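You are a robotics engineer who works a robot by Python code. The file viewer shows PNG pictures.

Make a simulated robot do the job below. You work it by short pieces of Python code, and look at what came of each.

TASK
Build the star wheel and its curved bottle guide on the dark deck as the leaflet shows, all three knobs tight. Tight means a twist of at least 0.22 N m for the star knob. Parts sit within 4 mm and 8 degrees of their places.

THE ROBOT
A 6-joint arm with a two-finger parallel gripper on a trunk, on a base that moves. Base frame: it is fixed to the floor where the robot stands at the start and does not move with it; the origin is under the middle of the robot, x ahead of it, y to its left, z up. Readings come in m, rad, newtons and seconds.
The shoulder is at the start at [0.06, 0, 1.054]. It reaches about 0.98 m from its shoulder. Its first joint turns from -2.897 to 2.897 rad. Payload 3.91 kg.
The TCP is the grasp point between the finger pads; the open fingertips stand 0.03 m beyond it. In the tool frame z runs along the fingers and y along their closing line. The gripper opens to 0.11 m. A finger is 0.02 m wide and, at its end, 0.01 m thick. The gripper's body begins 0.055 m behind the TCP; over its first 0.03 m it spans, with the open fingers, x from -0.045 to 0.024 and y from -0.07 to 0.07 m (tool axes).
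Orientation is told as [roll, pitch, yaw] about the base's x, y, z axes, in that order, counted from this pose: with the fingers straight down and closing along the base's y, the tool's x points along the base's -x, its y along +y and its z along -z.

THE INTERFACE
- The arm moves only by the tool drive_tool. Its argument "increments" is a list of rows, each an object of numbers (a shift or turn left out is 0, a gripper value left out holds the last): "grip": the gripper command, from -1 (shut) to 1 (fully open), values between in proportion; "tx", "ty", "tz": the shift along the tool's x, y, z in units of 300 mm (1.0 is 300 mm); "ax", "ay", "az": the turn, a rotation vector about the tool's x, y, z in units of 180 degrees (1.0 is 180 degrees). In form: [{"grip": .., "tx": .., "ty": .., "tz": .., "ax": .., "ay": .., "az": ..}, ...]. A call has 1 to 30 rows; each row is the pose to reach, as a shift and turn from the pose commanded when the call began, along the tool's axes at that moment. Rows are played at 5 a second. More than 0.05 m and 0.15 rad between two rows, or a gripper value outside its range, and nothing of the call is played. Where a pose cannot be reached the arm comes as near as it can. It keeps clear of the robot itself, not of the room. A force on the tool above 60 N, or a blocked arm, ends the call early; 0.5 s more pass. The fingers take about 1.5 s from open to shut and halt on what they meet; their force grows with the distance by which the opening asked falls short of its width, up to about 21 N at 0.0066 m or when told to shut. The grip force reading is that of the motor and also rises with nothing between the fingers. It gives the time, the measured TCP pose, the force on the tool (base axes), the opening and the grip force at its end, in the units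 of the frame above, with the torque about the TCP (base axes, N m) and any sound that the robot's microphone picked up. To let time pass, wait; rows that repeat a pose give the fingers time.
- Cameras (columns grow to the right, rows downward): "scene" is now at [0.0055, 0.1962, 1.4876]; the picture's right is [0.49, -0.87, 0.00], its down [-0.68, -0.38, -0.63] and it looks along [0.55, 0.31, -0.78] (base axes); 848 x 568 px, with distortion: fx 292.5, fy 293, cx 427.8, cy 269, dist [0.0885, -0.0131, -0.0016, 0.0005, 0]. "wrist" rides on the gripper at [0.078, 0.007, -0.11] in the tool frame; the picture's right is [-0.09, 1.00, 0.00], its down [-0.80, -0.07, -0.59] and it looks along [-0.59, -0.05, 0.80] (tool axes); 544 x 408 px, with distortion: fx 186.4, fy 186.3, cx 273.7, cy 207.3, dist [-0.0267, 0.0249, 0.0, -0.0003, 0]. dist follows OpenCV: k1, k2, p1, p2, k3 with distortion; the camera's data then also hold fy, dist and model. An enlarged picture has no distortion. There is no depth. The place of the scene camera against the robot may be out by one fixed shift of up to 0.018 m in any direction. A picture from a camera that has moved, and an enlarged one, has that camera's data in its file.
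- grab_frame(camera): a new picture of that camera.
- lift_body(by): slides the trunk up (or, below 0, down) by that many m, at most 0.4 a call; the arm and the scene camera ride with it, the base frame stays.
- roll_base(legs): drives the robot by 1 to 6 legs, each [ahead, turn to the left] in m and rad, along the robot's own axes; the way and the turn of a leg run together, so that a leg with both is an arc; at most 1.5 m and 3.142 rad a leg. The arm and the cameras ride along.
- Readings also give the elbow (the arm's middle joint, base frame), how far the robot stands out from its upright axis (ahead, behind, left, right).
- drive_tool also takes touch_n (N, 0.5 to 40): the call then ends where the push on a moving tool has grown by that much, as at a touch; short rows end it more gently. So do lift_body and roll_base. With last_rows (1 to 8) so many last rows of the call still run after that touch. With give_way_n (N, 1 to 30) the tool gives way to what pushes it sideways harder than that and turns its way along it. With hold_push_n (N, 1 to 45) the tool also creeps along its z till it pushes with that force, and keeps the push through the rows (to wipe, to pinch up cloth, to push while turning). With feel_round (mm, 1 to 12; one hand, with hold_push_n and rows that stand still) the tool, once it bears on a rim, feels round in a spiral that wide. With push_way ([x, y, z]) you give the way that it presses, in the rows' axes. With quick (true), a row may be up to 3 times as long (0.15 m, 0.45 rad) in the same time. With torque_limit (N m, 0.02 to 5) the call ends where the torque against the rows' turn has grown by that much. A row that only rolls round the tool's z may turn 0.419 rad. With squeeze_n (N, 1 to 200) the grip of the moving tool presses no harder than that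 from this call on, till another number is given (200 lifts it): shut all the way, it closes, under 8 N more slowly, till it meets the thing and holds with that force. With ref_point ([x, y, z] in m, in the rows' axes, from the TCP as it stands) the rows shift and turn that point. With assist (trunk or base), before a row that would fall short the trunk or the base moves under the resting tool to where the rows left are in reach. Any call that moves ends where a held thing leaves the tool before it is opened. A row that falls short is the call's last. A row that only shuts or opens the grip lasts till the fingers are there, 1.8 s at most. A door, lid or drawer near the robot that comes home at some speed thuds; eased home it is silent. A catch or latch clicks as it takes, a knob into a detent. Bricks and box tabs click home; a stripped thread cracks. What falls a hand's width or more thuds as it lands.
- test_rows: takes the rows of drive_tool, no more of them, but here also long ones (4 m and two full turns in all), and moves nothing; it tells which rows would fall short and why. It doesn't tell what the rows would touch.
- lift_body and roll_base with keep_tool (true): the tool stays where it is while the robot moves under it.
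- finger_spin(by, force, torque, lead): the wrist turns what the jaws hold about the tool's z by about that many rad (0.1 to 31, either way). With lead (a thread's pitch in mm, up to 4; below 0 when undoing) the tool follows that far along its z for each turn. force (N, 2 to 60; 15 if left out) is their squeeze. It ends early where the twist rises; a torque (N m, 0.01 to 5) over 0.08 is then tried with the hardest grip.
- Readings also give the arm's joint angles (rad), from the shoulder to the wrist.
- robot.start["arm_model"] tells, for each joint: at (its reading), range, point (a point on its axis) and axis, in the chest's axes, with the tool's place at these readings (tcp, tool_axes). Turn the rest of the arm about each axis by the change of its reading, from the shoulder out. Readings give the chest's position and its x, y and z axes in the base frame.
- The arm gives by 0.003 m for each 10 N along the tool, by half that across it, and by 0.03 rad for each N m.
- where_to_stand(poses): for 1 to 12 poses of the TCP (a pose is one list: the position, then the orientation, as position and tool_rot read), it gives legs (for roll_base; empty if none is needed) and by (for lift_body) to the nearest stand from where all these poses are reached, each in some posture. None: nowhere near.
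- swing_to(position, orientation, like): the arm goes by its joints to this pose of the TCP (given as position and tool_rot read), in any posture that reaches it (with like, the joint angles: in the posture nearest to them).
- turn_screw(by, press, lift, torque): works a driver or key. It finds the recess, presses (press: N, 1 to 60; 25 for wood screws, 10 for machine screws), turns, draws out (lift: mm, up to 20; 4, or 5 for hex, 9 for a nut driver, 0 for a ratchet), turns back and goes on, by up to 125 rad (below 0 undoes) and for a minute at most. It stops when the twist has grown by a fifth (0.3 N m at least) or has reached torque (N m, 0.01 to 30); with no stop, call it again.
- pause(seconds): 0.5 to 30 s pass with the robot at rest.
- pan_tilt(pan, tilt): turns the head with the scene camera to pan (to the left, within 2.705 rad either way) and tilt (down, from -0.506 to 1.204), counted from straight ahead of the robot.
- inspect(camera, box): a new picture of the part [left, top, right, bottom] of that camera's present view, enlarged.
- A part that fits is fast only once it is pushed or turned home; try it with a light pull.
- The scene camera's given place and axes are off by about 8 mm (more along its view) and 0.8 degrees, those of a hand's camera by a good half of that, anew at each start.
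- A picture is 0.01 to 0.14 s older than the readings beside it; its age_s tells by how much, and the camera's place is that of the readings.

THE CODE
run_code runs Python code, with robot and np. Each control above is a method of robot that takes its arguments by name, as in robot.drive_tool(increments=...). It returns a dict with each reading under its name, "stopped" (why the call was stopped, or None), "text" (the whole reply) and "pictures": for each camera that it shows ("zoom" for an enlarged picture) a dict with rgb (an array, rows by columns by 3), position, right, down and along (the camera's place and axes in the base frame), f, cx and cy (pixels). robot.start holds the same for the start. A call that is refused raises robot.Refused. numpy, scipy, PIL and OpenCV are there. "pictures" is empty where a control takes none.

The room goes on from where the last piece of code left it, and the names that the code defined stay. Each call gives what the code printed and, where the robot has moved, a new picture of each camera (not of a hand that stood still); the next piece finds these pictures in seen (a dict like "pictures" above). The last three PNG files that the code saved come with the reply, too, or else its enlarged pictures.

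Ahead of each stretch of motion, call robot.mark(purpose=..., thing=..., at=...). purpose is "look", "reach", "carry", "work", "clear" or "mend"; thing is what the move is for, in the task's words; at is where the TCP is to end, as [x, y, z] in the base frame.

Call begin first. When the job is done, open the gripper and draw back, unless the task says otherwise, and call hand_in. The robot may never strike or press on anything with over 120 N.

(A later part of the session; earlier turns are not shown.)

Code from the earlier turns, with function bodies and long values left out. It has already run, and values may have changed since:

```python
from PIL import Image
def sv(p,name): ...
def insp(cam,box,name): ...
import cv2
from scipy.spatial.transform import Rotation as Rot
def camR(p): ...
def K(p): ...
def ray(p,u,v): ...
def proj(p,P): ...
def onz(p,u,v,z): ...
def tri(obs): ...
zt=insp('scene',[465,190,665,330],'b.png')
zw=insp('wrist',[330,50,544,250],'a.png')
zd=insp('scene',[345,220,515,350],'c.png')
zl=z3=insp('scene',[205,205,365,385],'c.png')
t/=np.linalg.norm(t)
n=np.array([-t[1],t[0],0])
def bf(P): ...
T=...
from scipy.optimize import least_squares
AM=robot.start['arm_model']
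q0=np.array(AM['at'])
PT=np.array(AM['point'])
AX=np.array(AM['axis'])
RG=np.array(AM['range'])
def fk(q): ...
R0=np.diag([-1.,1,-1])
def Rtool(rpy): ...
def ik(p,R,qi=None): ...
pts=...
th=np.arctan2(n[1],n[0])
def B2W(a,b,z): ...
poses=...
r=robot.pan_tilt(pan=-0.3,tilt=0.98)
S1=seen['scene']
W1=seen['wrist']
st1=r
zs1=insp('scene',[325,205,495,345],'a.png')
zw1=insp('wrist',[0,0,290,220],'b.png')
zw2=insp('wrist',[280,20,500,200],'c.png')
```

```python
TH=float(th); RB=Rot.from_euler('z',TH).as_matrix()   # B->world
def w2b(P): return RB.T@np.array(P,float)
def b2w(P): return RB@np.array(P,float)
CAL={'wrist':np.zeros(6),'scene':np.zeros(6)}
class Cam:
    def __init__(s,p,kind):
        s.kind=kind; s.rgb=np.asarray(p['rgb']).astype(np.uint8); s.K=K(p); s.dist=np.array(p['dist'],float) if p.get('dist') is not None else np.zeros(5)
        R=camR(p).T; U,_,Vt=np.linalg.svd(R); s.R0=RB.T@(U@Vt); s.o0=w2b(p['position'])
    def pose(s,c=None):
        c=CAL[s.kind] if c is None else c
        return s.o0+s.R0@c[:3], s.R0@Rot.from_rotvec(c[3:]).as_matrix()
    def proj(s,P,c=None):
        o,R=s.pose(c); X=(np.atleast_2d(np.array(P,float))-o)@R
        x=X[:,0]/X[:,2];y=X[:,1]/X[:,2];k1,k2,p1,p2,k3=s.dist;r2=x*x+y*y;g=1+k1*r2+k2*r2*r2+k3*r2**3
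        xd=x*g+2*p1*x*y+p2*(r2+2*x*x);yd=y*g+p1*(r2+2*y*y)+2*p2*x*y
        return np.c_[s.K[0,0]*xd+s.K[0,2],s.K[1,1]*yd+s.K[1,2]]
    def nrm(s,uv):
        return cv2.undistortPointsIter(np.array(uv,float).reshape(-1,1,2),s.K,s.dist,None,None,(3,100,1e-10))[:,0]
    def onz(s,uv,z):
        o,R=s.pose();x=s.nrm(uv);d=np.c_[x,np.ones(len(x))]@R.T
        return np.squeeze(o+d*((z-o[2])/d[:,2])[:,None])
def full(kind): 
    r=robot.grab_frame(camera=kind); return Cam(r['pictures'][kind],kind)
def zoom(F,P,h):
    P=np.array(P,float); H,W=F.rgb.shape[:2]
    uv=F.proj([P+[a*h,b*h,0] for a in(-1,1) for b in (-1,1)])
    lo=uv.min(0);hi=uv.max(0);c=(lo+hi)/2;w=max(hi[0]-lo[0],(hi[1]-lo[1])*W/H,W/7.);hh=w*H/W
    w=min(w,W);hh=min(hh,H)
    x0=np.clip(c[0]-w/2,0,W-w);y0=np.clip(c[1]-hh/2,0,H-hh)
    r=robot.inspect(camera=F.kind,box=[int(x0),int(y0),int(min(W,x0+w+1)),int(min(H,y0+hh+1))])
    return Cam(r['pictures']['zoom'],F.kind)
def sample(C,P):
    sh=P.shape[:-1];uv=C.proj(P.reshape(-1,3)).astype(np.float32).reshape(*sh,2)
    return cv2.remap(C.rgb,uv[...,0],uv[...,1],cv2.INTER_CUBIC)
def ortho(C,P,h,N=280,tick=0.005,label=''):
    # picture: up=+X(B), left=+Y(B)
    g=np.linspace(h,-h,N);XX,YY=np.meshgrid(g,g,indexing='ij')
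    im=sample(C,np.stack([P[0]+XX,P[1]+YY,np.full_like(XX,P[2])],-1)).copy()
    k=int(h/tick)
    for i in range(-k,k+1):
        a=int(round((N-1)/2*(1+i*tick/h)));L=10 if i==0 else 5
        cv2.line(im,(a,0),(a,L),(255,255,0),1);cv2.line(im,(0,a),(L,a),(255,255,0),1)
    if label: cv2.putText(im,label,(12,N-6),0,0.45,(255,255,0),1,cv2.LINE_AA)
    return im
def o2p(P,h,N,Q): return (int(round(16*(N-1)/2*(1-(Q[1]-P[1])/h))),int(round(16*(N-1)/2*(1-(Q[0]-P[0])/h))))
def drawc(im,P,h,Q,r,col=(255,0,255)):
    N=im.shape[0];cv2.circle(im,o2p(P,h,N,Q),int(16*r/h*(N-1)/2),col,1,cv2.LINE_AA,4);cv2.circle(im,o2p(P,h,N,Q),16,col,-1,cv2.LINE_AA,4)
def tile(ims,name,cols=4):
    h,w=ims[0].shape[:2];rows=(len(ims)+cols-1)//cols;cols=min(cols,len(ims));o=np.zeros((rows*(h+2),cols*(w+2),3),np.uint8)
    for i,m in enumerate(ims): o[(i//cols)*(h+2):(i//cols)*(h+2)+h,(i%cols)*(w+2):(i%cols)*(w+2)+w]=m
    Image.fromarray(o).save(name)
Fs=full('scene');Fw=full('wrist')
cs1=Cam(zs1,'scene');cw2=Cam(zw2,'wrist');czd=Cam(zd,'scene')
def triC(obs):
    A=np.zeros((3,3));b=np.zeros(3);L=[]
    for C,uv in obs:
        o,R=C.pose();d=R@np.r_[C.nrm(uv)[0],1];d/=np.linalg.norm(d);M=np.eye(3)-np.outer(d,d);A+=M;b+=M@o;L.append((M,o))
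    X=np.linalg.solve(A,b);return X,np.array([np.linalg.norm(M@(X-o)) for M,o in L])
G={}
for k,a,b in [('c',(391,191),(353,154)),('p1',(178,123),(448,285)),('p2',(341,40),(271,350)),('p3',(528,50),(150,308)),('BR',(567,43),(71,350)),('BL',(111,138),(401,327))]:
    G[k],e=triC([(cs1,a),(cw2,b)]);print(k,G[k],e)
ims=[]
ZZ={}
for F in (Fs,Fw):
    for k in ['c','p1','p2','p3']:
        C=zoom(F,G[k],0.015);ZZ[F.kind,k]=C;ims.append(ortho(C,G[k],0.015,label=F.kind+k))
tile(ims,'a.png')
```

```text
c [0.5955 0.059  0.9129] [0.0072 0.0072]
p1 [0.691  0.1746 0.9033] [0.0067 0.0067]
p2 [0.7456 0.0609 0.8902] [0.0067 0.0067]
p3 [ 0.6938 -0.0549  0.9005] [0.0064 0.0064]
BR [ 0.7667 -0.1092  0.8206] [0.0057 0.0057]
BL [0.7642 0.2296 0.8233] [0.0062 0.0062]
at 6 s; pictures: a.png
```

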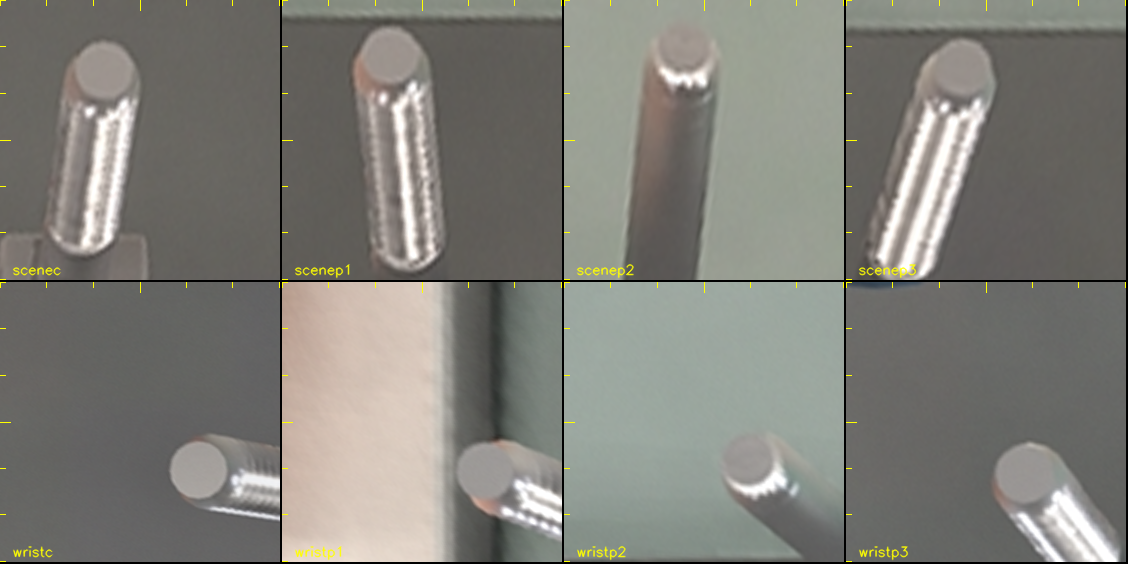

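```python
from scipy.ndimage import gaussian_filter, gaussian_filter1d, map_coordinates
from scipy.signal import fftconvolve
def fitc(C,P,rs,search=0.008,band=0.0006,arc=None,res=0.0001,free=True):
    # concentric circles of radii rs in plane z=P[2]; returns centre, radii, rms, inlier share
    P=np.array(P,float);rs=np.atleast_1d(np.array(rs,float));h=search+rs.max()+0.002
    if h>0.03: res=max(res,0.0002)
    g=np.arange(-h,h+res/2,res);XX,YY=np.meshgrid(g,g,indexing='ij')
    im=sample(C,np.stack([P[0]+XX,P[1]+YY,np.full_like(XX,P[2])],-1)).astype(float)
    im=np.sqrt(im+10)*16
    sg=0.00015/res
    gx=gaussian_filter(im,(sg,sg,0),order=(1,0,0));gy=gaussian_filter(im,(sg,sg,0),order=(0,1,0))
    a=np.linspace(0,2*np.pi,90,endpoint=False) if arc is None else np.radians(np.linspace(arc[0],arc[1],70))
    c=np.zeros(2)
    if search>0:
        Jxx=(gx*gx).sum(-1);Jyy=(gy*gy).sum(-1);Jxy=(gx*gy).sum(-1);m=np.sqrt(Jxx+Jyy)+1e-6
        wgt=np.minimum(m,np.percentile(m,93))/m**2
        A_=(Jxx-Jyy)*wgt;B_=2*Jxy*wgt
        k=int((rs.max()+0.001)/res);kk=np.arange(-k,k+1)*res;KX,KY=np.meshgrid(kk,kk,indexing='ij');rr=np.hypot(KX,KY);an=np.arctan2(KY,KX)
        ker=sum(np.exp(-((rr-r)/0.00025)**2/2)/np.sqrt(r) for r in rs)
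        if arc is not None: ker=ker*(((np.degrees(an)-arc[0])%360)<=arc[1]-arc[0])
        sc=fftconvolve(A_,(ker*np.cos(2*an))[::-1,::-1],'same')+fftconvolve(B_,(ker*np.sin(2*an))[::-1,::-1],'same')
        sc[np.hypot(XX,YY)>search]=-1e9;i,j=np.unravel_index(sc.argmax(),sc.shape);c=np.array([g[i],g[j]])
    rs=rs.copy();r_in=rs.copy()
    for it in range(3):
        E=[];I=[]
        for ii,r in enumerate(rs):
            b=band if it==0 else band*0.6
            d=np.arange(-b,b+1e-9,0.00002)
            px=c[0]+np.outer(np.cos(a),r+d);py=c[1]+np.outer(np.sin(a),r+d);co=[(px+h)/res,(py+h)/res]
            gr=np.sqrt(sum((map_coordinates(gx[...,ch],co,order=1)*np.cos(a)[:,None]+map_coordinates(gy[...,ch],co,order=1)*np.sin(a)[:,None])**2 for ch in range(3)))
            j=gr.argmax(1);ok=(j>0)&(j<len(d)-1)
            E.append(np.c_[px[np.arange(len(a)),j],py[np.arange(len(a)),j]][ok]);I+= [ii]*ok.sum()
        E=np.vstack(E);I=np.array(I,int)
        if len(E)<8: return np.r_[P[:2]+c,P[2]],rs,9,0
        f=lambda x:np.r_[np.hypot(*(E-x[:2]/1e3).T)*1e3-x[2:][I],(x[2:]-r_in*1e3)*(0.02 if free else 30)]
        s=least_squares(f,np.r_[c,rs]*1e3,loss='cauchy' if free else 'soft_l1',f_scale=0.08);c=s.x[:2]/1e3;rs=s.x[2:]/1e3
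    e=s.fun[:len(E)]
    return np.r_[P[:2]+c,P[2]],rs,float(np.sqrt(np.median(e**2))),float((abs(e)<0.15).sum()/len(a)/len(rs))
OBS=[]  # (station, Cam, name, uv, sigma_px)
def meas(F,st,name,P,rs,search=0.008,C=None,ims=None,add=True,hv=None,**kw):
    rs=np.atleast_1d(rs);P=np.array(P,float)
    if C is None: C=zoom(F,P,search+max(rs)+0.002)
    Q,rr,e,inl=fitc(C,P,rs,search,**kw)
    if ims is not None:
        h=hv or max(rs)*1.25+0.003;im=ortho(C,Q,h,N=200,label=f'{st} {name}')
        for r_ in rr: drawc(im,Q,h,Q,r_)
        ims.append(im)
    print(f'{st} {name:6s}',Q,'d',((Q-P)[:2]*1e3).round(2),'r',(rr*1e3).round(2),f'e {e:.2f} in {inl:.2f}')
    if add: OBS.append((st,C,name,C.proj(Q)[0]))
    return Q
ims=[]
for F,st in ((Fs,'S1'),(Fw,'W1')):
    for k in ['c','p1','p2','p3']:
        C=ZZ[F.kind,k]
        uv={'S1':dict(c=(105,70),p1=(108,54),p2=(121,49),p3=(115,67)),'W1':dict(c=(199,188),p1=(203,189),p2=(184,179),p3=(178,193))}[st][k]
        P=G[k]+np.array([(139.5-uv[1])*0.015/139.5,(139.5-uv[0])*0.015/139.5,0])
        meas(F,st,k,P,0.0025 if k=='p2' else 0.003,search=0.0006,C=C,ims=ims,band=0.0004)
cw1=Cam(zw1,'wrist');czt=Cam(zt,'scene');czw=Cam(zw,'wrist');czl=Cam(zl,'scene')
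WP={'knob3':(268,370),'red3':(247,322),'yel':(194,264),'wash':(275,242),'b1':(473,10),'b2':(480,95),'b3':(429,195),'b4':(380,238),'b5':(327,221),'b6':(299,176),'b7':(268,36),'r1':(350,151),'r2':(272,115),'k1':(409,68),'k2':(477,175),'g1a':(480,286),'g1b':(394,333),'g1c':(288,300),'g2a':(479,336),'g2b':(402,377),'g2c':(306,345)}
for k in WP:
    G[k],e=triC([(czt,T[k][:2]),(cw1,WP[k])]);print(k,G[k],e)
tile(ims,'a.png',8)
```

```text
S1 c      [0.603  0.0628 0.9129] d [0.02 0.13] r [3.09] e 0.04 in 0.91
S1 p1     [0.7001 0.178  0.9033] d [-0.06  0.02] r [3.09] e 0.02 in 0.88
S1 p2     [0.7554 0.063  0.8902] d [0.04 0.12] r [2.7] e 0.04 in 0.84
S1 p3     [ 0.7016 -0.0524  0.9005] d [ 0.03 -0.11] r [3.08] e 0.04 in 0.82
W1 c      [0.5904 0.0527 0.9129] d [0.04 0.11] r [3.06] e 0.02 in 1.00
W1 p1     [0.6857 0.1678 0.9033] d [0.04 0.03] r [3.06] e 0.04 in 0.82
W1 p2     [0.7414 0.0561 0.8902] d [ 0.04 -0.06] r [2.65] e 0.03 in 0.70
W1 p3     [ 0.6882 -0.0591  0.9005] d [ 0.17 -0.  ] r [3.11] e 0.04 in 0.82
knob3 [ 0.7778 -0.4673  0.8667] [0.0044 0.0044]
red3 [ 0.72   -0.4751  0.8484] [0.0046 0.0046]
yel [ 0.6456 -0.4862  0.8631] [0.0032 0.0032]
wash [ 0.6374 -0.4091  0.8337] [0.005 0.005]
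b1 [ 0.4835 -0.1738  0.8466] [0.0058 0.0058]
b2 [ 0.5336 -0.1738  0.846 ] [0.0058 0.0058]
b3 [ 0.6043 -0.2322  0.847 ] [0.0049 0.0049]
b4 [ 0.6397 -0.289   0.8489] [0.0059 0.0059]
b5 [ 0.6186 -0.3358  0.8525] [0.0058 0.0058]
b6 [ 0.5788 -0.3491  0.8503] [0.0054 0.0054]
b7 [ 0.486  -0.3341  0.8508] [0.0053 0.0053]
r1 [ 0.5639 -0.3001  0.8364] [0.0056 0.0056]
r2 [ 0.5323 -0.3602  0.8383] [0.0048 0.0048]
k1 [ 0.512  -0.2304  0.8452] [0.0055 0.0055]
k2 [ 0.5921 -0.1832  0.8426] [0.0059 0.0059]
g1a [ 0.7038 -0.1934  0.8364] [0.0053 0.0053]
g1b [ 0.7558 -0.3075  0.8376] [0.0056 0.0056]
g1c [ 0.6973 -0.4136  0.8485] [0.0053 0.0053]
g2a [ 0.7722 -0.2018  0.8326] [0.0062 0.0062]
g2b [ 0.8275 -0.3167  0.8324] [0.0051 0.0051]
g2c [ 0.7515 -0.4101  0.8587] [0.0052 0.0052]
at 6 s; pictures: a.png
```

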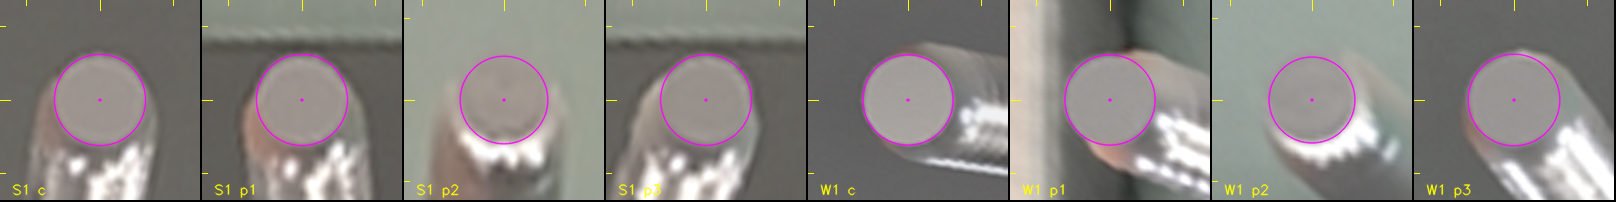

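```python
ZH={k:(0.832 if k[0]=='r' else 0.825 if k=='wash' else 0.844) for k in WP}
ims=[]
for k in WP:
    if k in('g2c','b1'): continue
    P=cw1.onz(WP[k],ZH[k])
    meas(Fw,'W1',k,P,0.017 if k=='yel' else 0.0045,search=0.003,ims=ims,band=0.0012,hv=0.03 if k in('yel','wash') else 0.022 if k[0]=='k' else 0.016,add=False)
tile(ims,'a.png',7)
zf=insp('wrist',[120,140,440,280],'b.png')
```

```text
W1 knob3  [ 0.7897 -0.4924  0.844 ] d [-2.47 -0.29] r [4.33] e 0.24 in 0.30
W1 red3   [ 0.7304 -0.4962  0.832 ] d [ 3.06 -1.61] r [4.55] e 0.06 in 0.99
W1 yel    [ 0.6541 -0.5104  0.844 ] d [ 3.67 -2.93] r [16.47] e 0.05 in 0.99
W1 wash   [ 0.6386 -0.4208  0.825 ] d [ 0.33 -0.56] r [4.99] e 0.08 in 0.83
W1 b2     [ 0.5299 -0.1798  0.844 ] d [-0.4  -0.94] r [4.69] e 0.06 in 0.70
W1 b3     [ 0.6022 -0.2397  0.844 ] d [ 0.02 -2.76] r [4.67] e 0.02 in 0.96
W1 b4     [ 0.64   -0.2972  0.844 ] d [ 1.88 -0.99] r [4.61] e 0.02 in 1.00
W1 b5     [ 0.62   -0.3469  0.844 ] d [ 1.89 -1.12] r [4.61] e 0.02 in 1.00
W1 b6     [ 0.5783 -0.3584  0.844 ] d [ 0.82 -0.52] r [4.61] e 0.02 in 1.00
W1 b7     [ 0.4833 -0.3426  0.844 ] d [0.63 0.18] r [4.64] e 0.02 in 0.98
W1 r1     [ 0.5619 -0.3074  0.832 ] d [ 0.17 -0.3 ] r [4.93] e 0.08 in 0.58
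W1 r2     [ 0.5308 -0.369   0.832 ] d [ 0.55 -0.39] r [4.75] e 0.11 in 0.56
W1 k1     [ 0.5093 -0.2355  0.844 ] d [ 0.12 -0.03] r [4.84] e 0.02 in 0.90
W1 k2     [ 0.5889 -0.1885  0.844 ] d [ 0.26 -0.55] r [4.6] e 0.10 in 0.60
W1 g1a    [ 0.6963 -0.197   0.844 ] d [-0.99 -0.36] r [4.92] e 0.02 in 0.99
W1 g1b    [ 0.7494 -0.3094  0.844 ] d [-0.1   0.36] r [4.91] e 0.02 in 1.00
W1 g1c    [ 0.6975 -0.4223  0.844 ] d [-0.68  0.3 ] r [4.94] e 0.02 in 0.99
W1 g2a    [ 0.7621 -0.2037  0.844 ] d [1.01 1.04] r [4.88] e 0.02 in 1.00
W1 g2b    [ 0.8152 -0.316   0.844 ] d [-0.94 -0.14] r [4.89] e 0.04 in 1.00
at 6 s; pictures: a.png, b.png
```

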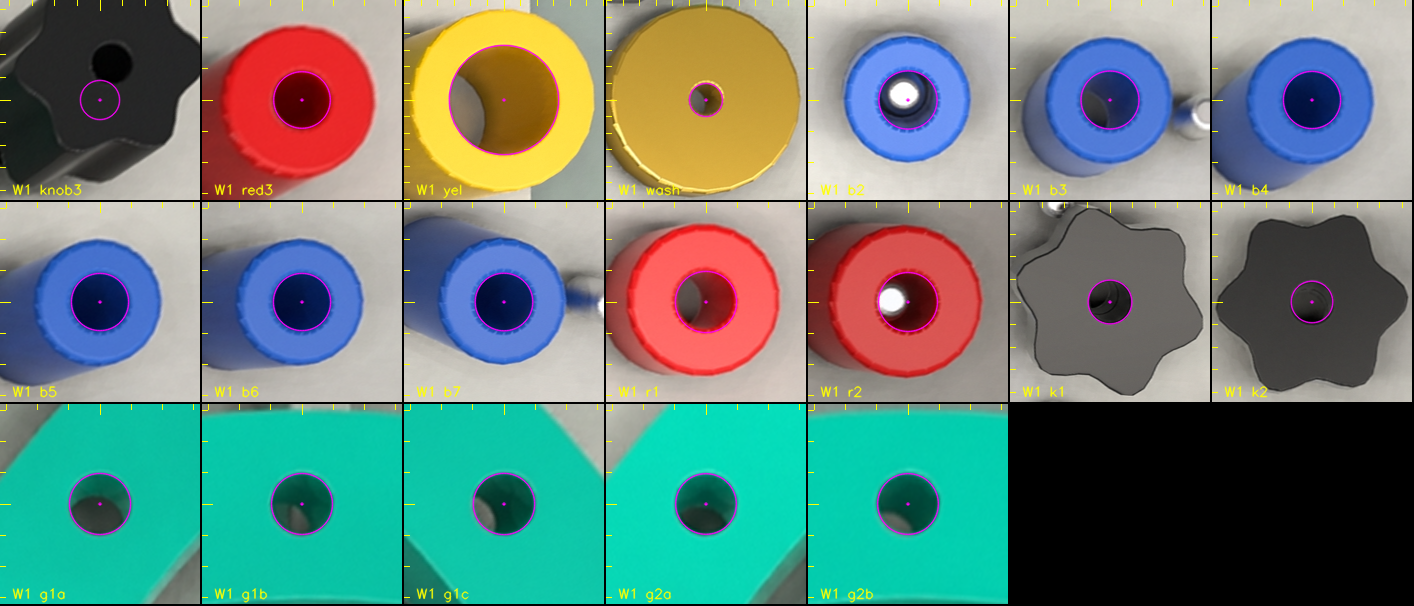

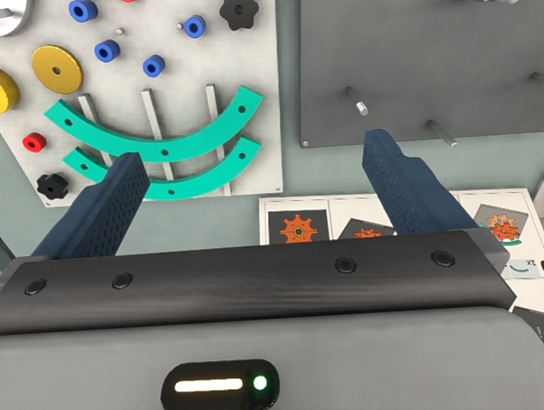

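```python
RH={k:(0.0165 if k=='yel' else 0.0049 if k[0] in'gw' else 0.0047 if k[0]=='k' else 0.0046) for k in WP}
ims=[]
for k in WP:
    if k in('g2c','b1'): continue
    P=cw1.onz(WP[k],ZH[k])
    meas(Fw,'W1',k,P,RH[k],search=0.008 if k in('knob3','yel') else 0.005,ims=ims,band=0.0005)
for k in WP:
    meas(None,'S0',k,czt.onz(T[k][:2],ZH[k]),RH[k],search=0.003,C=czt,ims=ims,band=0.0007)
for k,uv in {'k2':(752,183),'b2':(775,256),'b3':(814,152),'g1a':(703,67),'g2a':(679,3)}.items():
    meas(Fs,'S1',k,cs1.onz(uv,ZH[k]),RH[k],search=0.003,ims=ims)
tile([cv2.resize(m,(130,130),interpolation=cv2.INTER_AREA) for m in ims],'a.png',10)
```

```text
W1 knob3  [ 0.7978 -0.495   0.844 ] d [ 5.56 -2.91] r [4.33] e 0.06 in 0.96
W1 red3   [ 0.7304 -0.4962  0.832 ] d [ 3.07 -1.59] r [4.54] e 0.06 in 0.99
W1 yel    [ 0.6541 -0.5104  0.844 ] d [ 3.69 -2.91] r [16.48] e 0.04 in 0.98
W1 wash   [ 0.6386 -0.4209  0.825 ] d [ 0.33 -0.57] r [5.] e 0.08 in 0.83
W1 b2     [ 0.5299 -0.1798  0.844 ] d [-0.37 -0.93] r [4.67] e 0.04 in 0.87
W1 b3     [ 0.6022 -0.2398  0.844 ] d [ 0.09 -2.84] r [4.66] e 0.02 in 0.98
W1 b4     [ 0.6401 -0.2972  0.844 ] d [ 1.94 -1.  ] r [4.63] e 0.02 in 1.00
W1 b5     [ 0.62   -0.3469  0.844 ] d [ 1.89 -1.12] r [4.61] e 0.02 in 1.00
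W1 b6     [ 0.5783 -0.3584  0.844 ] d [ 0.82 -0.51] r [4.61] e 0.02 in 1.00
W1 b7     [ 0.4833 -0.3426  0.844 ] d [0.63 0.18] r [4.64] e 0.02 in 1.00
W1 r1     [ 0.5622 -0.3074  0.832 ] d [ 0.48 -0.31] r [4.71] e 0.02 in 0.79
W1 r2     [ 0.5308 -0.369   0.832 ] d [ 0.58 -0.4 ] r [4.72] e 0.04 in 0.70
W1 k1     [ 0.5093 -0.2355  0.844 ] d [ 0.13 -0.03] r [4.84] e 0.02 in 0.90
W1 k2     [ 0.5886 -0.1885  0.844 ] d [-0.05 -0.56] r [4.85] e 0.04 in 0.90
W1 g1a    [ 0.6963 -0.197   0.844 ] d [-0.99 -0.36] r [4.92] e 0.02 in 0.97
W1 g1b    [ 0.7494 -0.3094  0.844 ] d [-0.1   0.36] r [4.91] e 0.02 in 1.00
W1 g1c    [ 0.6975 -0.4223  0.844 ] d [-0.68  0.3 ] r [4.94] e 0.02 in 1.00
W1 g2a    [ 0.7621 -0.2037  0.844 ] d [1.01 1.04] r [4.89] e 0.02 in 1.00
W1 g2b    [ 0.8152 -0.316   0.844 ] d [-0.94 -0.14] r [4.88] e 0.02 in 1.00
S0 knob3  [ 0.8    -0.4828  0.844 ] d [-0.07  0.86] r [4.23] e 0.07 in 0.63
S0 red3   [ 0.7342 -0.4846  0.832 ] d [0.54 0.05] r [4.34] e 0.13 in 0.53
S0 yel    [ 0.6576 -0.4991  0.844 ] d [-2.5   1.81] r [16.29] e 0.12 in 0.53
S0 wash   [ 0.6447 -0.4107  0.825 ] d [ 0.81 -0.38] r [4.94] e 0.08 in 0.53
S0 b1     [ 0.485  -0.1695  0.844 ] d [-2.5   0.22] r [4.52] e 0.06 in 0.81
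S0 b2     [ 0.5362 -0.1692  0.844 ] d [-1.62  0.48] r [4.53] e 0.08 in 0.81
S0 b3     [ 0.6081 -0.2293  0.844 ] d [-0.66  0.19] r [4.46] e 0.10 in 0.66
S0 b4     [ 0.6453 -0.2867  0.844 ] d [-0.27 -0.27] r [4.48] e 0.08 in 0.59
S0 b5     [ 0.625  -0.3365  0.844 ] d [-0.93 -0.73] r [4.4] e 0.09 in 0.73
S0 b6     [ 0.5833 -0.3482  0.844 ] d [-0.31 -0.49] r [4.48] e 0.08 in 0.74
S0 b7     [ 0.4884 -0.3327  0.844 ] d [-1.77  0.2 ] r [4.55] e 0.08 in 0.73
S0 r1     [ 0.5686 -0.2975  0.832 ] d [ 0.58 -0.44] r [4.5] e 0.13 in 0.59
S0 r2     [ 0.537  -0.3593  0.832 ] d [0.66 0.01] r [4.49] e 0.06 in 0.77
S0 k1     [ 0.515  -0.2254  0.844 ] d [0.38 0.31] r [4.4] e 0.08 in 0.66
S0 k2     [ 0.5947 -0.1778  0.844 ] d [ 0.26 -0.18] r [4.33] e 0.09 in 0.74
S0 g1a    [ 0.7015 -0.1858  0.844 ] d [0.35 0.08] r [4.83] e 0.07 in 0.84
S0 g1b    [ 0.7534 -0.298   0.844 ] d [0.78 0.33] r [4.73] e 0.08 in 0.69
S0 g1c    [ 0.701 -0.411  0.844] d [ 0.13 -0.09] r [4.76] e 0.06 in 0.77
S0 g2a    [ 0.7671 -0.1923  0.844 ] d [0.42 0.04] r [4.81] e 0.08 in 0.69
S0 g2b    [ 0.819  -0.3046  0.844 ] d [0.15 0.43] r [4.71] e 0.12 in 0.56
S0 g2c    [ 0.7665 -0.4173  0.844 ] d [ 0.64 -0.62] r [4.74] e 0.08 in 0.78
S1 k2     [ 0.5954 -0.1769  0.844 ] d [0.13 0.43] r [4.47] e 0.04 in 0.96
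S1 b2     [ 0.5368 -0.1683  0.844 ] d [0.21 0.08] r [4.58] e 0.04 in 0.98
S1 b3     [ 0.6088 -0.2286  0.844 ] d [ 0.58 -0.42] r [4.55] e 0.06 in 0.91
S1 g1a    [ 0.7024 -0.1851  0.844 ] d [ 0.38 -0.41] r [4.92] e 0.04 in 0.94
S1 g2a    [ 0.7682 -0.1917  0.844 ] d [ 0.93 -0.31] r [4.89] e 0.06 in 0.97
at 6 s; pictures: a.png
```

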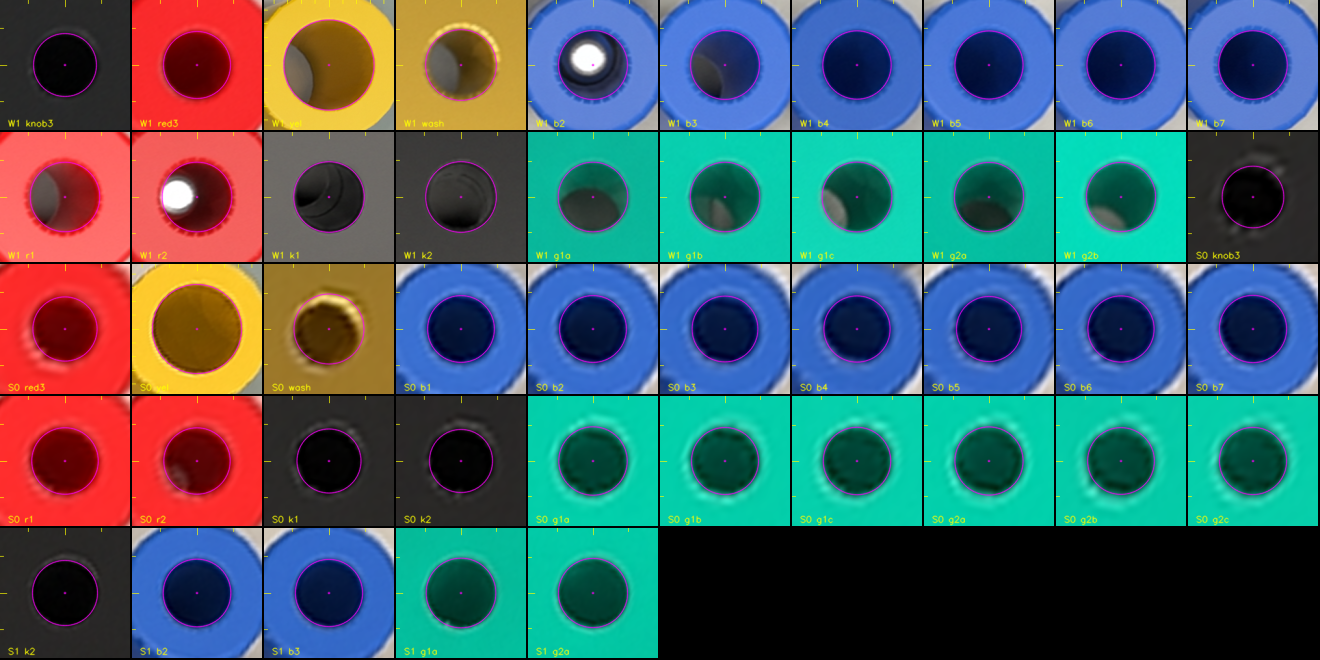

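```python
ims=[]
for k,uv in {'k1':(322,188),'k2':(397,209),'b1':(376,120),'b2':(392,161),'g1a':(412,277),'g1b':(322,353),'g2a':(417,312),'g2b':(332,380),'b3':(345,248),'b7':(208,240),'r1':(266,261),'r2':(202,279),'b4':(302,299),'b5':(254,313),'b6':(232,300)}.items():
    meas(None,'W0',k,czw.onz(uv,ZH[k]),RH[k],search=0.004,C=czw,ims=ims,band=0.0009)
for k,uv in [('c',(399,200)),('p1',(187,120)),('p2',(357,50)),('p3',(546,72))]:
    OBS.append(('S0',czd,k,np.array(uv,float)))
tile([cv2.resize(m,(130,130),interpolation=cv2.INTER_AREA) for m in ims],'a.png',8)
SAME=[[f'b{i}' for i in range(1,8)],['r1','r2','red3'],['k1','k2','knob3'],['g1a','g1b','g1c','g2a','g2b','g2c'],['p1','p3']]
EXTRA=[]
def BA(verbose=True,sp=0.0002,sr=0.0008):
    names=sorted({o[2] for o in OBS});sts=sorted({o[0] for o in OBS})
    ni={k:i for i,k in enumerate(names)};si={k:i for i,k in enumerate(sts)}
    x0=np.r_[CAL['wrist'],CAL['scene'],np.concatenate([G[k] for k in names]),np.zeros(6*len(sts))];nl=12+3*len(names)
    XN=[o[1].nrm(o[3])[0] for o in OBS]
    RR=np.array([o[1].R0 for o in OBS]);OO=np.array([o[1].o0 for o in OBS]);XN=np.array(XN)
    kk=np.array([0 if o[1].kind=='wrist' else 1 for o in OBS]);li=np.array([ni[o[2]] for o in OBS]);ss=np.array([si[o[0]] for o in OBS])
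    sg=np.array([max(0.35/o[1].K[0,0],0.00025) if o[0] not in('S0','W0') else 0.7/o[1].K[0,0] for o in OBS])
    spv=np.array([[sp]*3+[sr]*3 for s in sts]).ravel()
    def ob(x):
        c=x[:12].reshape(2,6)[kk]+x[nl:].reshape(-1,6)[ss];Lm=x[12:nl].reshape(-1,3)
        X=np.einsum('nij,ni->nj',RR,Lm[li]-OO)-c[:,:3];X=Rot.from_rotvec(c[:,3:]).inv().apply(X)
        return (X[:,:2]/X[:,2:]-XN),X[:,2]
    def f(x):
        Lm=x[12:nl].reshape(-1,3);e,_=ob(x);e=(e/sg[:,None]).ravel();e=np.sign(e)*np.sqrt(2*4*(np.sqrt(1+e*e/4)-1)+1e-18)
        o=[e,x[:6]/np.r_[[.004]*3,[.008]*3],x[6:12]/np.r_[[.009]*3,[.014]*3],x[nl:]/spv]
        for g_ in SAME:
            z=np.array([Lm[ni[k],2] for k in g_ if k in ni])
            if len(z)>1:o.append((z-z.mean())/0.0001)
        o.append((x[12:nl]-x0[12:nl])/0.05)
        for fn in EXTRA: o.append(np.atleast_1d(fn(x[:6],x[6:12],lambda k:Lm[ni[k]])))
        return np.concatenate(o)
    s=least_squares(f,x0,x_scale=1e-3,max_nfev=60);x=s.x
    CAL['wrist']=x[:6].copy();CAL['scene']=x[6:12].copy()
    for k in names:G[k]=x[12+3*ni[k]:15+3*ni[k]].copy()
    sd=np.sqrt(np.diag(np.linalg.pinv(s.jac.T@s.jac)));e,d=ob(x)
    global STC;STC={k:x[nl+6*si[k]:nl+6*si[k]+6] for k in sts}
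    print('wrist',x[:6]*1e3,'sd',(sd[:6]*1e3).round(2));print('scene',x[6:12]*1e3,'sd',(sd[6:12]*1e3).round(2))
    if verbose:
        for k in sts: m=ss==si[k];print(k,m.sum(),'rms mm',np.sqrt(((e[m]*d[m,None])**2).mean()).round(5)*1e3,(STC[k]*1e3).round(2))
        for k in names:print(k,G[k],(sd[12+3*ni[k]:15+3*ni[k]]*1e3).round(2))
    bad=[(OBS[i][0],OBS[i][2],(e[i]*d[i]*1e3).round(2)) for i in range(len(OBS)) if np.linalg.norm(e[i]/sg[i])>4];print('bad',bad)
BA()
```

```text
W0 k1     [ 0.5087 -0.2245  0.844 ] d [-0.22 -0.32] r [4.1] e 0.09 in 0.47
W0 k2     [ 0.5879 -0.1777  0.844 ] d [ 0.11 -0.6 ] r [3.96] e 0.13 in 0.44
W0 b1     [ 0.4789 -0.1692  0.844 ] d [ 0.61 -0.46] r [4.28] e 0.11 in 0.64
W0 b2     [ 0.5296 -0.1689  0.844 ] d [ 0.03 -0.86] r [4.21] e 0.13 in 0.52
W0 g1a    [ 0.6932 -0.1872  0.844 ] d [-0.93 -1.01] r [4.54] e 0.20 in 0.37
W0 g1b    [ 0.746  -0.2984  0.844 ] d [0.76 1.56] r [4.56] e 0.11 in 0.49
W0 g2a    [ 0.7584 -0.194   0.844 ] d [1.3  0.15] r [4.39] e 0.15 in 0.47
W0 g2b    [ 0.8109 -0.305   0.844 ] d [0.52 2.63] r [4.19] e 0.16 in 0.41
W0 b3     [ 0.6012 -0.2287  0.844 ] d [3.44 0.23] r [4.09] e 0.12 in 0.48
W0 b7     [ 0.4837 -0.3311  0.844 ] d [ 3.6  -0.47] r [4.24] e 0.11 in 0.57
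W0 r1     [ 0.5637 -0.2949  0.832 ] d [ 0.89 -0.75] r [4.1] e 0.08 in 0.54
W0 r2     [ 0.5322 -0.356   0.832 ] d [0.14 1.86] r [4.17] e 0.08 in 0.60
W0 b4     [ 0.6391 -0.2857  0.844 ] d [4.54 1.24] r [3.96] e 0.09 in 0.54
W0 b5     [ 0.6186 -0.3352  0.844 ] d [4.95 1.16] r [4.1] e 0.10 in 0.44
W0 b6     [ 0.5784 -0.3466  0.844 ] d [3.18 0.36] r [4.07] e 0.13 in 0.44
wrist [ 3.9286  3.9372  0.0399  0.4936 -3.6963 11.5594] sd [2.92 3.3  3.14 2.44 2.86 3.68]
scene [ 5.6917  3.2599 12.1659 10.0326  6.7645  5.0985] sd [1.52 2.7  2.98 2.36 3.2  3.71]
S0 25 rms mm 0.27999999999999997 [-0.01 -0.01 -0.05 -0.   -0.05  0.76]
S1 9 rms mm 0.060000000000000005 [ 0.01  0.01  0.06  0.04  0.07 -0.74]
W0 15 rms mm 0.19 [-0.    0.01  0.   -0.14 -0.02  0.09]
W1 23 rms mm 0.01 [ 0.01  0.   -0.    0.15 -0.02  0.02]
b1 [ 0.4835 -0.1736  0.8526] [2.95 2.84 3.79]
b2 [ 0.5335 -0.174   0.8527] [3.15 2.96 3.79]
b3 [ 0.6038 -0.2338  0.8527] [3.63 3.41 3.79]
b4 [ 0.6404 -0.2905  0.8526] [3.95 3.75 3.79]
b5 [ 0.62   -0.339   0.8526] [3.99 3.91 3.79]
b6 [ 0.5789 -0.3499  0.8527] [3.84 3.86 3.79]
b7 [ 0.4859 -0.3333  0.8526] [3.42 3.57 3.79]
c [0.5952 0.0518 0.924 ] [3.03 2.47 3.65]
g1a [ 0.6972 -0.193   0.8514] [3.99 3.53 3.84]
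g1b [ 0.7481 -0.3042  0.8514] [4.52 4.12 3.84]
g1c [ 0.6956 -0.4146  0.8514] [4.54 4.47 3.84]
g2a [ 0.7621 -0.2003  0.8514] [4.36 3.78 3.84]
g2b [ 0.8129 -0.3115  0.8514] [4.89 4.36 3.84]
g2c [ 0.7607 -0.422   0.8514] [4.95 4.72 3.84]
k1 [ 0.5125 -0.2286  0.8525] [3.2  3.14 3.8 ]
k2 [ 0.591  -0.1832  0.8525] [3.44 3.16 3.8 ]
knob3 [ 0.7925 -0.486   0.8525] [5.27 5.09 3.8 ]
p1 [0.6892 0.1624 0.9157] [3.49 2.77 3.69]
p2 [0.7403 0.0511 0.9056] [3.85 3.07 3.74]
p3 [ 0.6877 -0.0595  0.9157] [3.68 3.07 3.69]
r1 [ 0.5637 -0.299   0.8426] [3.63 3.58 3.82]
r2 [ 0.5323 -0.3588  0.8426] [3.68 3.8  3.82]
red3 [ 0.7257 -0.4849  0.8426] [4.92 4.89 3.82]
wash [ 0.6367 -0.4095  0.8373] [4.28 4.35 4.01]
yel [ 0.6516 -0.4997  0.8523] [4.61 4.86 3.97]
bad []
at 6 s; pictures: a.png
```

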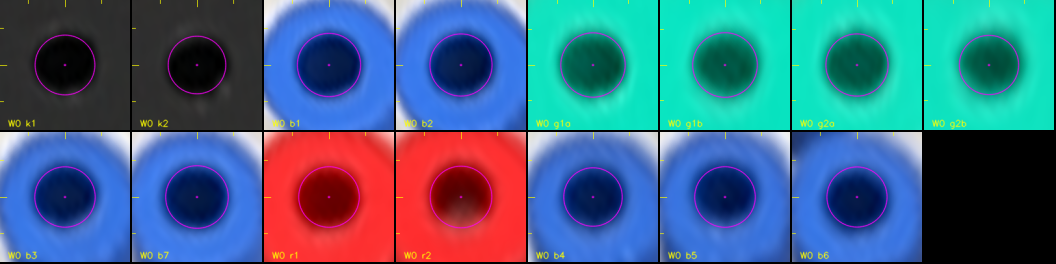

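```python
def zbox(kind,box): return Cam(robot.inspect(camera=kind,box=box)['pictures']['zoom'],kind)
fl=zbox('wrist',[140,170,231,238]);fr=zbox('wrist',[315,155,406,223]);fs=zbox('scene',[440,85,582,180])
def tool_from(st):
    return w2b(st['position']), RB.T@Rtool(st['tool_rot'])
p,R=tool_from(st1)
CAMT_R=R.T@Fw.R0;CAMT_o=R.T@(Fw.o0-p);print(CAMT_o,CAMT_R)
def drawpts(C,pts,c=None,s=2):
    im=cv2.resize(C.rgb,None,fx=s,fy=s,interpolation=cv2.INTER_CUBIC)
    for u in C.proj(pts,c): cv2.circle(im,(int(((u[0]+.5)*s-.5)*16),int(((u[1]+.5)*s-.5)*16)),32,(255,0,255),-1,cv2.LINE_AA,4)
    return im
tips=np.array([p+R@[x,sy*y,0.03] for sy in(-1,1) for y in (0.055,0.065) for x in(-0.01,0.01)])
Image.fromarray(drawpts(fl,tips)).save('a.png');Image.fromarray(drawpts(fr,tips)).save('b.png');Image.fromarray(drawpts(fs,tips)).save('c.png')
```

```text
[ 0.0781  0.0071 -0.1113] [[-0.0864 -0.7995 -0.5944]
 [ 0.9963 -0.0691 -0.0518]
 [ 0.0003 -0.5967  0.8025]]
at 6 s; pictures: a.png, b.png, c.png
```

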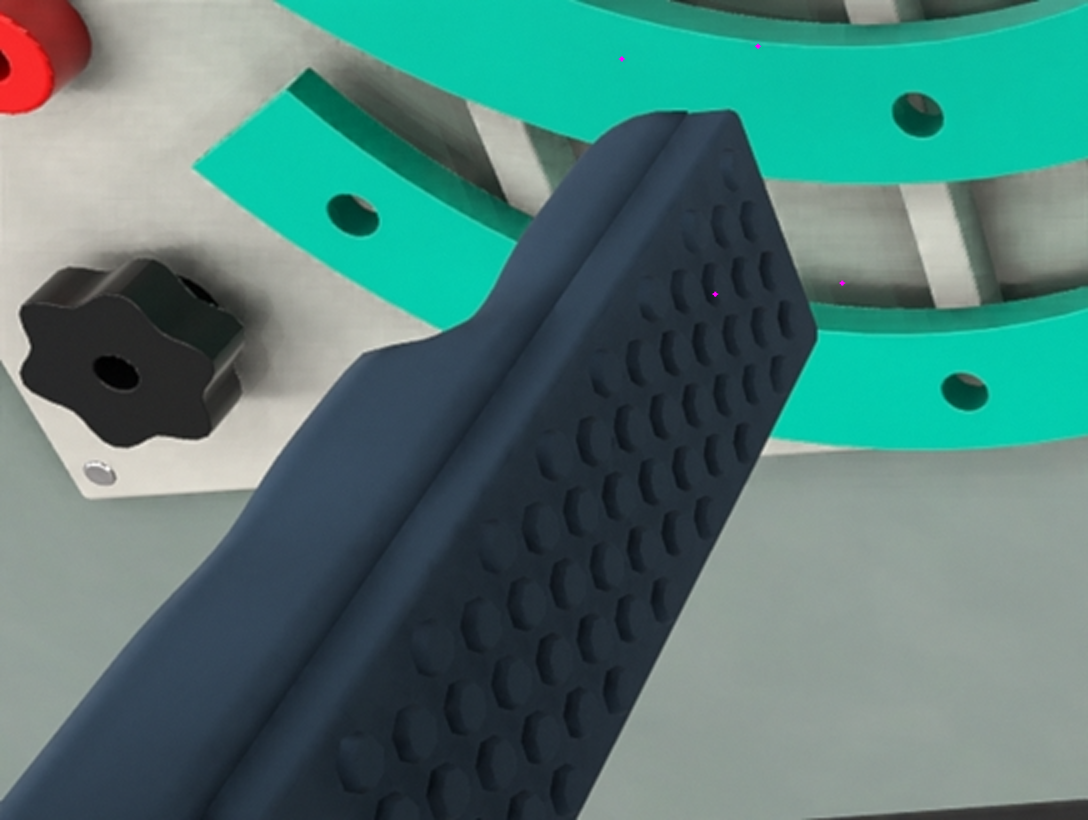

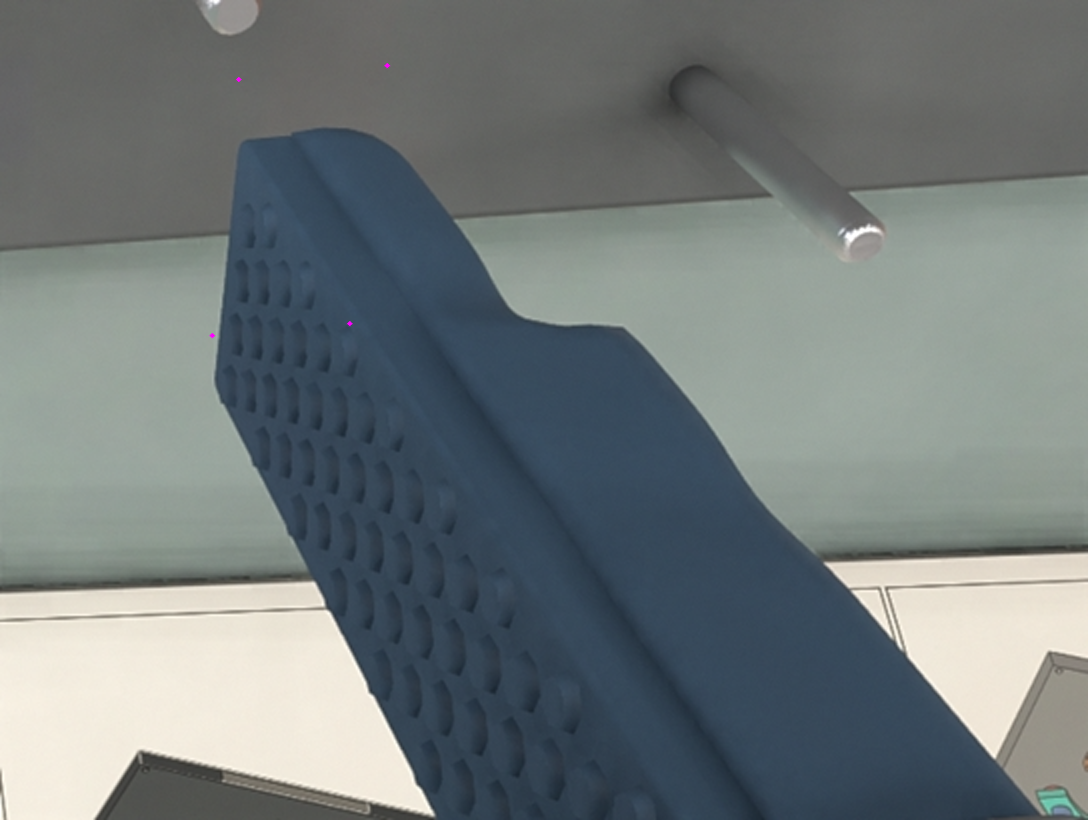

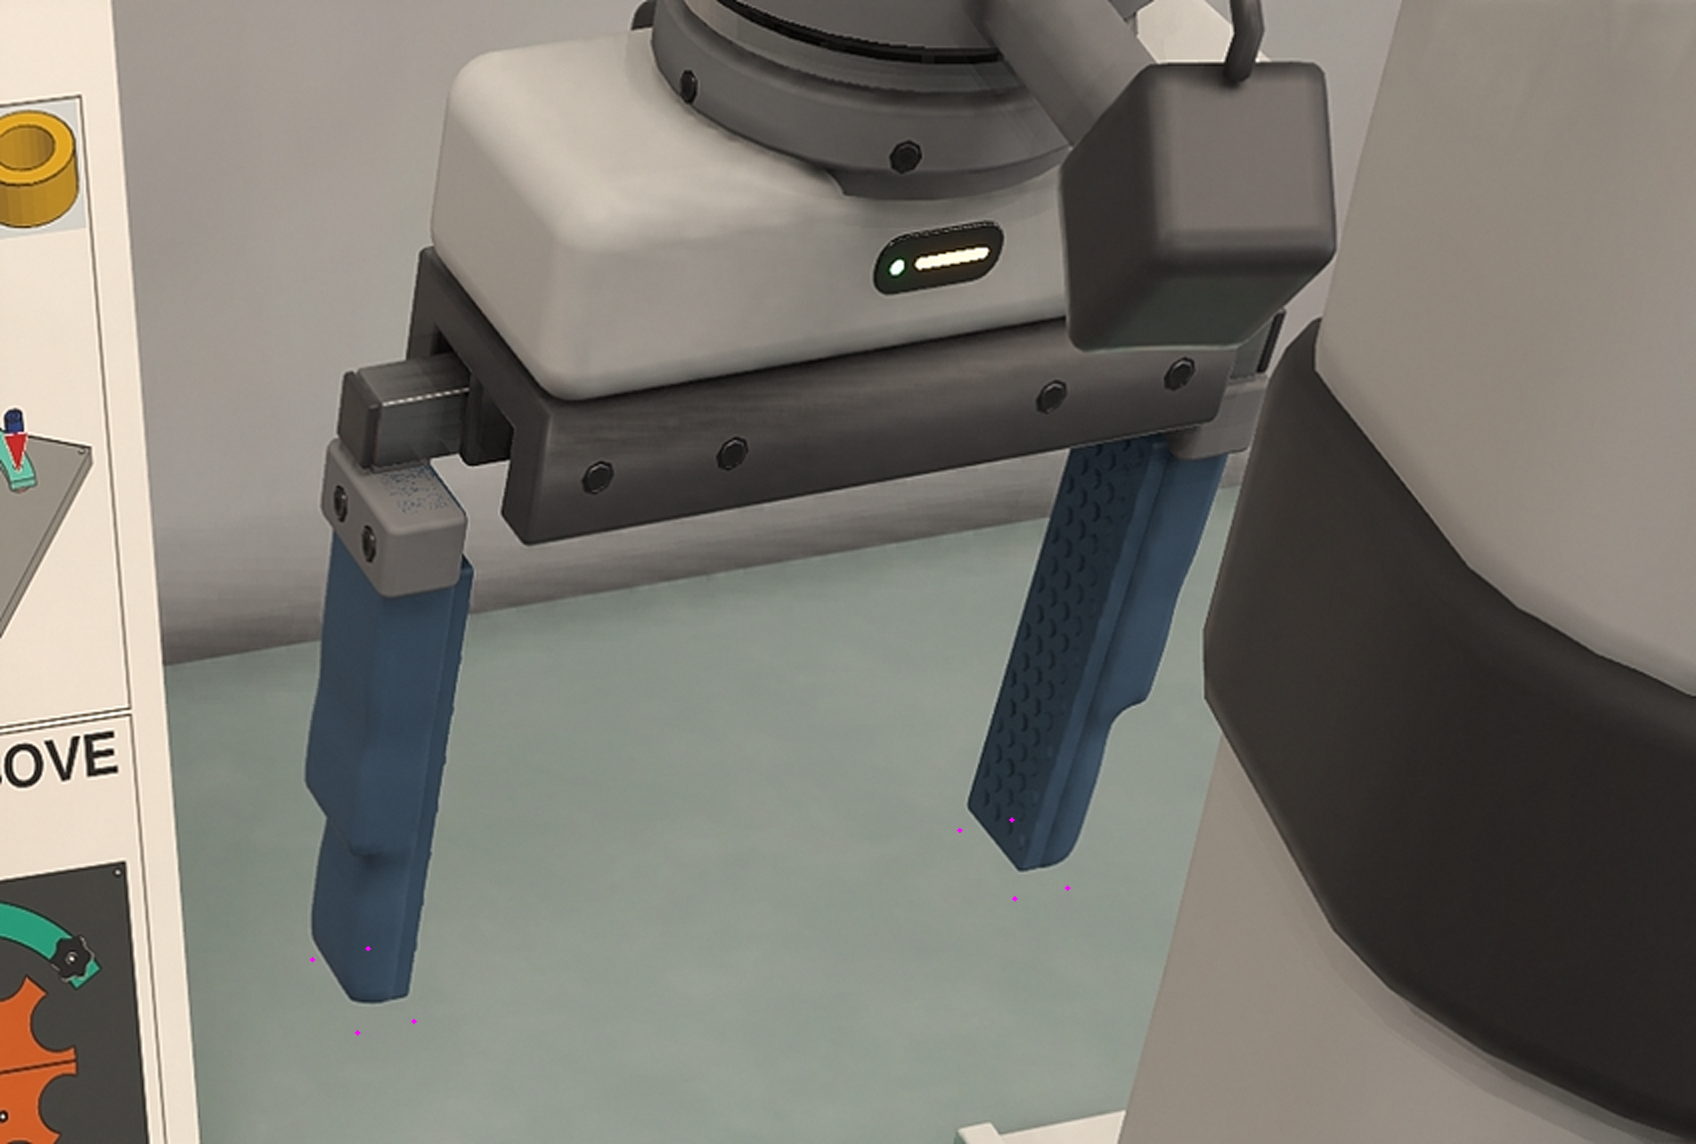

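```python
import inspect as _i
p1_,R1_=tool_from(st1)
FO=[(fl,(1,-1),(736,107)),(fl,(-1,-1),(819,335)),(fr,(1,1),(241,138)),(fr,(-1,1),(215,385)),(fs,(-1,-1),(967,807)),(fs,(1,-1),(1020,872)),(fs,(1,1),(408,996))]
G['fing']=np.array([0.01,0.055,0.03])
def fingres(cw,cs,L):
    f=L('fing');o=[(f-[0.01,0.055,0.03])/[0.001,0.001,0.0007]]
    for C,(sx,sy),uv in FO:
        P=p1_+R1_@(f*[sx,sy,1]);u=C.proj(P,cw if C.kind=='wrist' else cs)[0]
        o.append((u-((np.array(uv)+.5)/2-.5))/(2.0 if C.kind=='wrist' else 2.5))
    return np.concatenate(o)
EXTRA=[fingres]
def BA(verbose=True,sp=0.0002,sr=0.0008,show=None):
    names=sorted({o[2] for o in OBS}|{'fing'});sts=sorted({o[0] for o in OBS})
    ni={k:i for i,k in enumerate(names)};si={k:i for i,k in enumerate(sts)}
    x0=np.r_[CAL['wrist'],CAL['scene'],np.concatenate([G[k] for k in names]),np.zeros(6*len(sts))];nl=12+3*len(names)
    XN=[o[1].nrm(o[3])[0] for o in OBS]
    RR=np.array([o[1].R0 for o in OBS]);OO=np.array([o[1].o0 for o in OBS]);XN=np.array(XN)
    kk=np.array([0 if o[1].kind=='wrist' else 1 for o in OBS]);li=np.array([ni[o[2]] for o in OBS]);ss=np.array([si[o[0]] for o in OBS])
    sg=np.array([max(0.35/o[1].K[0,0],0.00025) if o[0] not in('S0','W0') else 0.7/o[1].K[0,0] for o in OBS])
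    spv=np.array([[sp]*3+[sr]*3 if s not in('S0','W0') else [0.001]*3+[0.002]*3 for s in sts]).ravel()
    def ob(x):
        c=x[:12].reshape(2,6)[kk]+x[nl:].reshape(-1,6)[ss];Lm=x[12:nl].reshape(-1,3)
        X=np.einsum('nij,ni->nj',RR,Lm[li]-OO)-c[:,:3];X=Rot.from_rotvec(c[:,3:]).inv().apply(X)
        return (X[:,:2]/X[:,2:]-XN),X[:,2]
    def f(x):
        Lm=x[12:nl].reshape(-1,3);e,_=ob(x);e=(e/sg[:,None]).ravel();e=e*np.sqrt(2/(1+np.sqrt(1+e*e/4)))
        o=[e,x[:6]/np.r_[[.004]*3,[.008]*3],x[6:12]/np.r_[[.009]*3,[.014]*3],x[nl:]/spv]
        for g_ in SAME:
            z=np.array([Lm[ni[k],2] for k in g_ if k in ni])
            if len(z)>1:o.append((z-z.mean())/0.0001)
        o.append((x[12:nl]-x0[12:nl])/0.05)
        for fn in EXTRA: o.append(np.atleast_1d(fn(x[:6],x[6:12],lambda k:Lm[ni[k]])))
        return np.concatenate(o)
    s=least_squares(f,x0,x_scale=1e-3,max_nfev=25,ftol=1e-5);x=s.x
    CAL['wrist']=x[:6].copy();CAL['scene']=x[6:12].copy()
    for k in names:G[k]=x[12+3*ni[k]:15+3*ni[k]].copy()
    sd=np.sqrt(np.diag(np.linalg.pinv(s.jac.T@s.jac)));e,d=ob(x)
    global STC;STC={k:x[nl+6*si[k]:nl+6*si[k]+6] for k in sts}
    print('wrist',x[:6]*1e3,'sd',(sd[:6]*1e3).round(2));print('scene',x[6:12]*1e3,'sd',(sd[6:12]*1e3).round(2))
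    if verbose:
        for k in sts: m=ss==si[k];print(k,m.sum(),'rms mm %.2f'%(np.sqrt(((e[m]*d[m,None])**2).mean())*1e3),(STC[k]*1e3).round(2))
    for k in (names if show is None else show):print(k,G[k],(sd[12+3*ni[k]:15+3*ni[k]]*1e3).round(2))
    bad=[(OBS[i][0],OBS[i][2],(e[i]*d[i]*1e3).round(2)) for i in range(len(OBS)) if np.linalg.norm(e[i]/sg[i])>4];print('bad',bad)
BA()
print(fingres(CAL['wrist'],CAL['scene'],lambda k:G[k]))
```

```text
wrist [ 4.7599  0.0004  0.6815  1.0279 -4.1729 12.0126] sd [0.35 0.61 1.19 2.65 1.85 1.67]
scene [ 6.0518  5.9636 15.0502  9.6507  7.1064  4.8405] sd [1.62 1.71 2.05 2.51 2.31 1.93]
S0 25 rms mm 0.26 [ 0.04 -0.08 -0.66 -0.1  -0.26  1.74]
S1 9 rms mm 0.05 [ 0.    0.    0.03  0.06  0.07 -0.26]
W0 15 rms mm 0.18 [-0.13  0.14  0.07 -0.76 -0.16  0.23]
W1 23 rms mm 0.01 [ 0.01  0.   -0.    0.1  -0.03  0.  ]
b1 [ 0.4809 -0.1725  0.8516] [0.9  0.59 1.6 ]
b2 [ 0.5307 -0.1729  0.8516] [0.86 0.45 1.6 ]
b3 [ 0.6007 -0.2325  0.8516] [0.94 0.48 1.6 ]
b4 [ 0.637  -0.289   0.8516] [1.04 0.61 1.6 ]
b5 [ 0.6167 -0.3372  0.8516] [1.05 0.73 1.6 ]
b6 [ 0.5758 -0.348   0.8516] [1.   0.75 1.6 ]
b7 [ 0.4832 -0.3315  0.8516] [0.98 0.73 1.6 ]
c [0.5923 0.0518 0.9225] [0.84 0.8  1.45]
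fing [0.0097 0.0557 0.0299] [0.17 0.38 0.69]
g1a [ 0.6937 -0.1919  0.8502] [1.08 0.49 1.68]
g1b [ 0.7443 -0.3027  0.8502] [1.31 0.75 1.68]
g1c [ 0.6919 -0.4125  0.8502] [1.25 1.07 1.68]
g2a [ 0.7582 -0.1992  0.8502] [1.3  0.56 1.68]
g2b [ 0.8087 -0.3099  0.8502] [1.57 0.84 1.68]
g2c [ 0.7566 -0.4199  0.8502] [1.67 1.33 1.68]
k1 [ 0.5098 -0.2272  0.8514] [0.89 0.51 1.62]
k2 [ 0.588  -0.1822  0.8514] [0.9  0.44 1.61]
knob3 [ 0.7883 -0.4836  0.8514] [1.71 1.44 1.62]
p1 [0.6859 0.1618 0.9142] [1.05 1.21 1.49]
p2 [0.7368 0.051  0.9041] [1.08 0.91 1.53]
p3 [ 0.6842 -0.0591  0.9142] [0.91 0.53 1.48]
r1 [ 0.5607 -0.2974  0.8415] [0.96 0.62 1.66]
r2 [ 0.5294 -0.3569  0.8415] [1.01 0.78 1.66]
red3 [ 0.7218 -0.4825  0.8415] [1.49 1.3  1.66]
wash [ 0.6333 -0.4075  0.8362] [1.19 1.18 2.01]
yel [ 0.648  -0.4974  0.851 ] [1.3  1.57 1.99]
bad []
[-0.2596  0.677  -0.1894 -0.116  -0.1499  0.1605 -0.2295 -0.0026  0.1849  0.0106  0.1023 -0.183  -0.1807 -0.0041  0.1344  0.1874  0.0703]
at 6 s; pictures: none, as the robot has not moved
```

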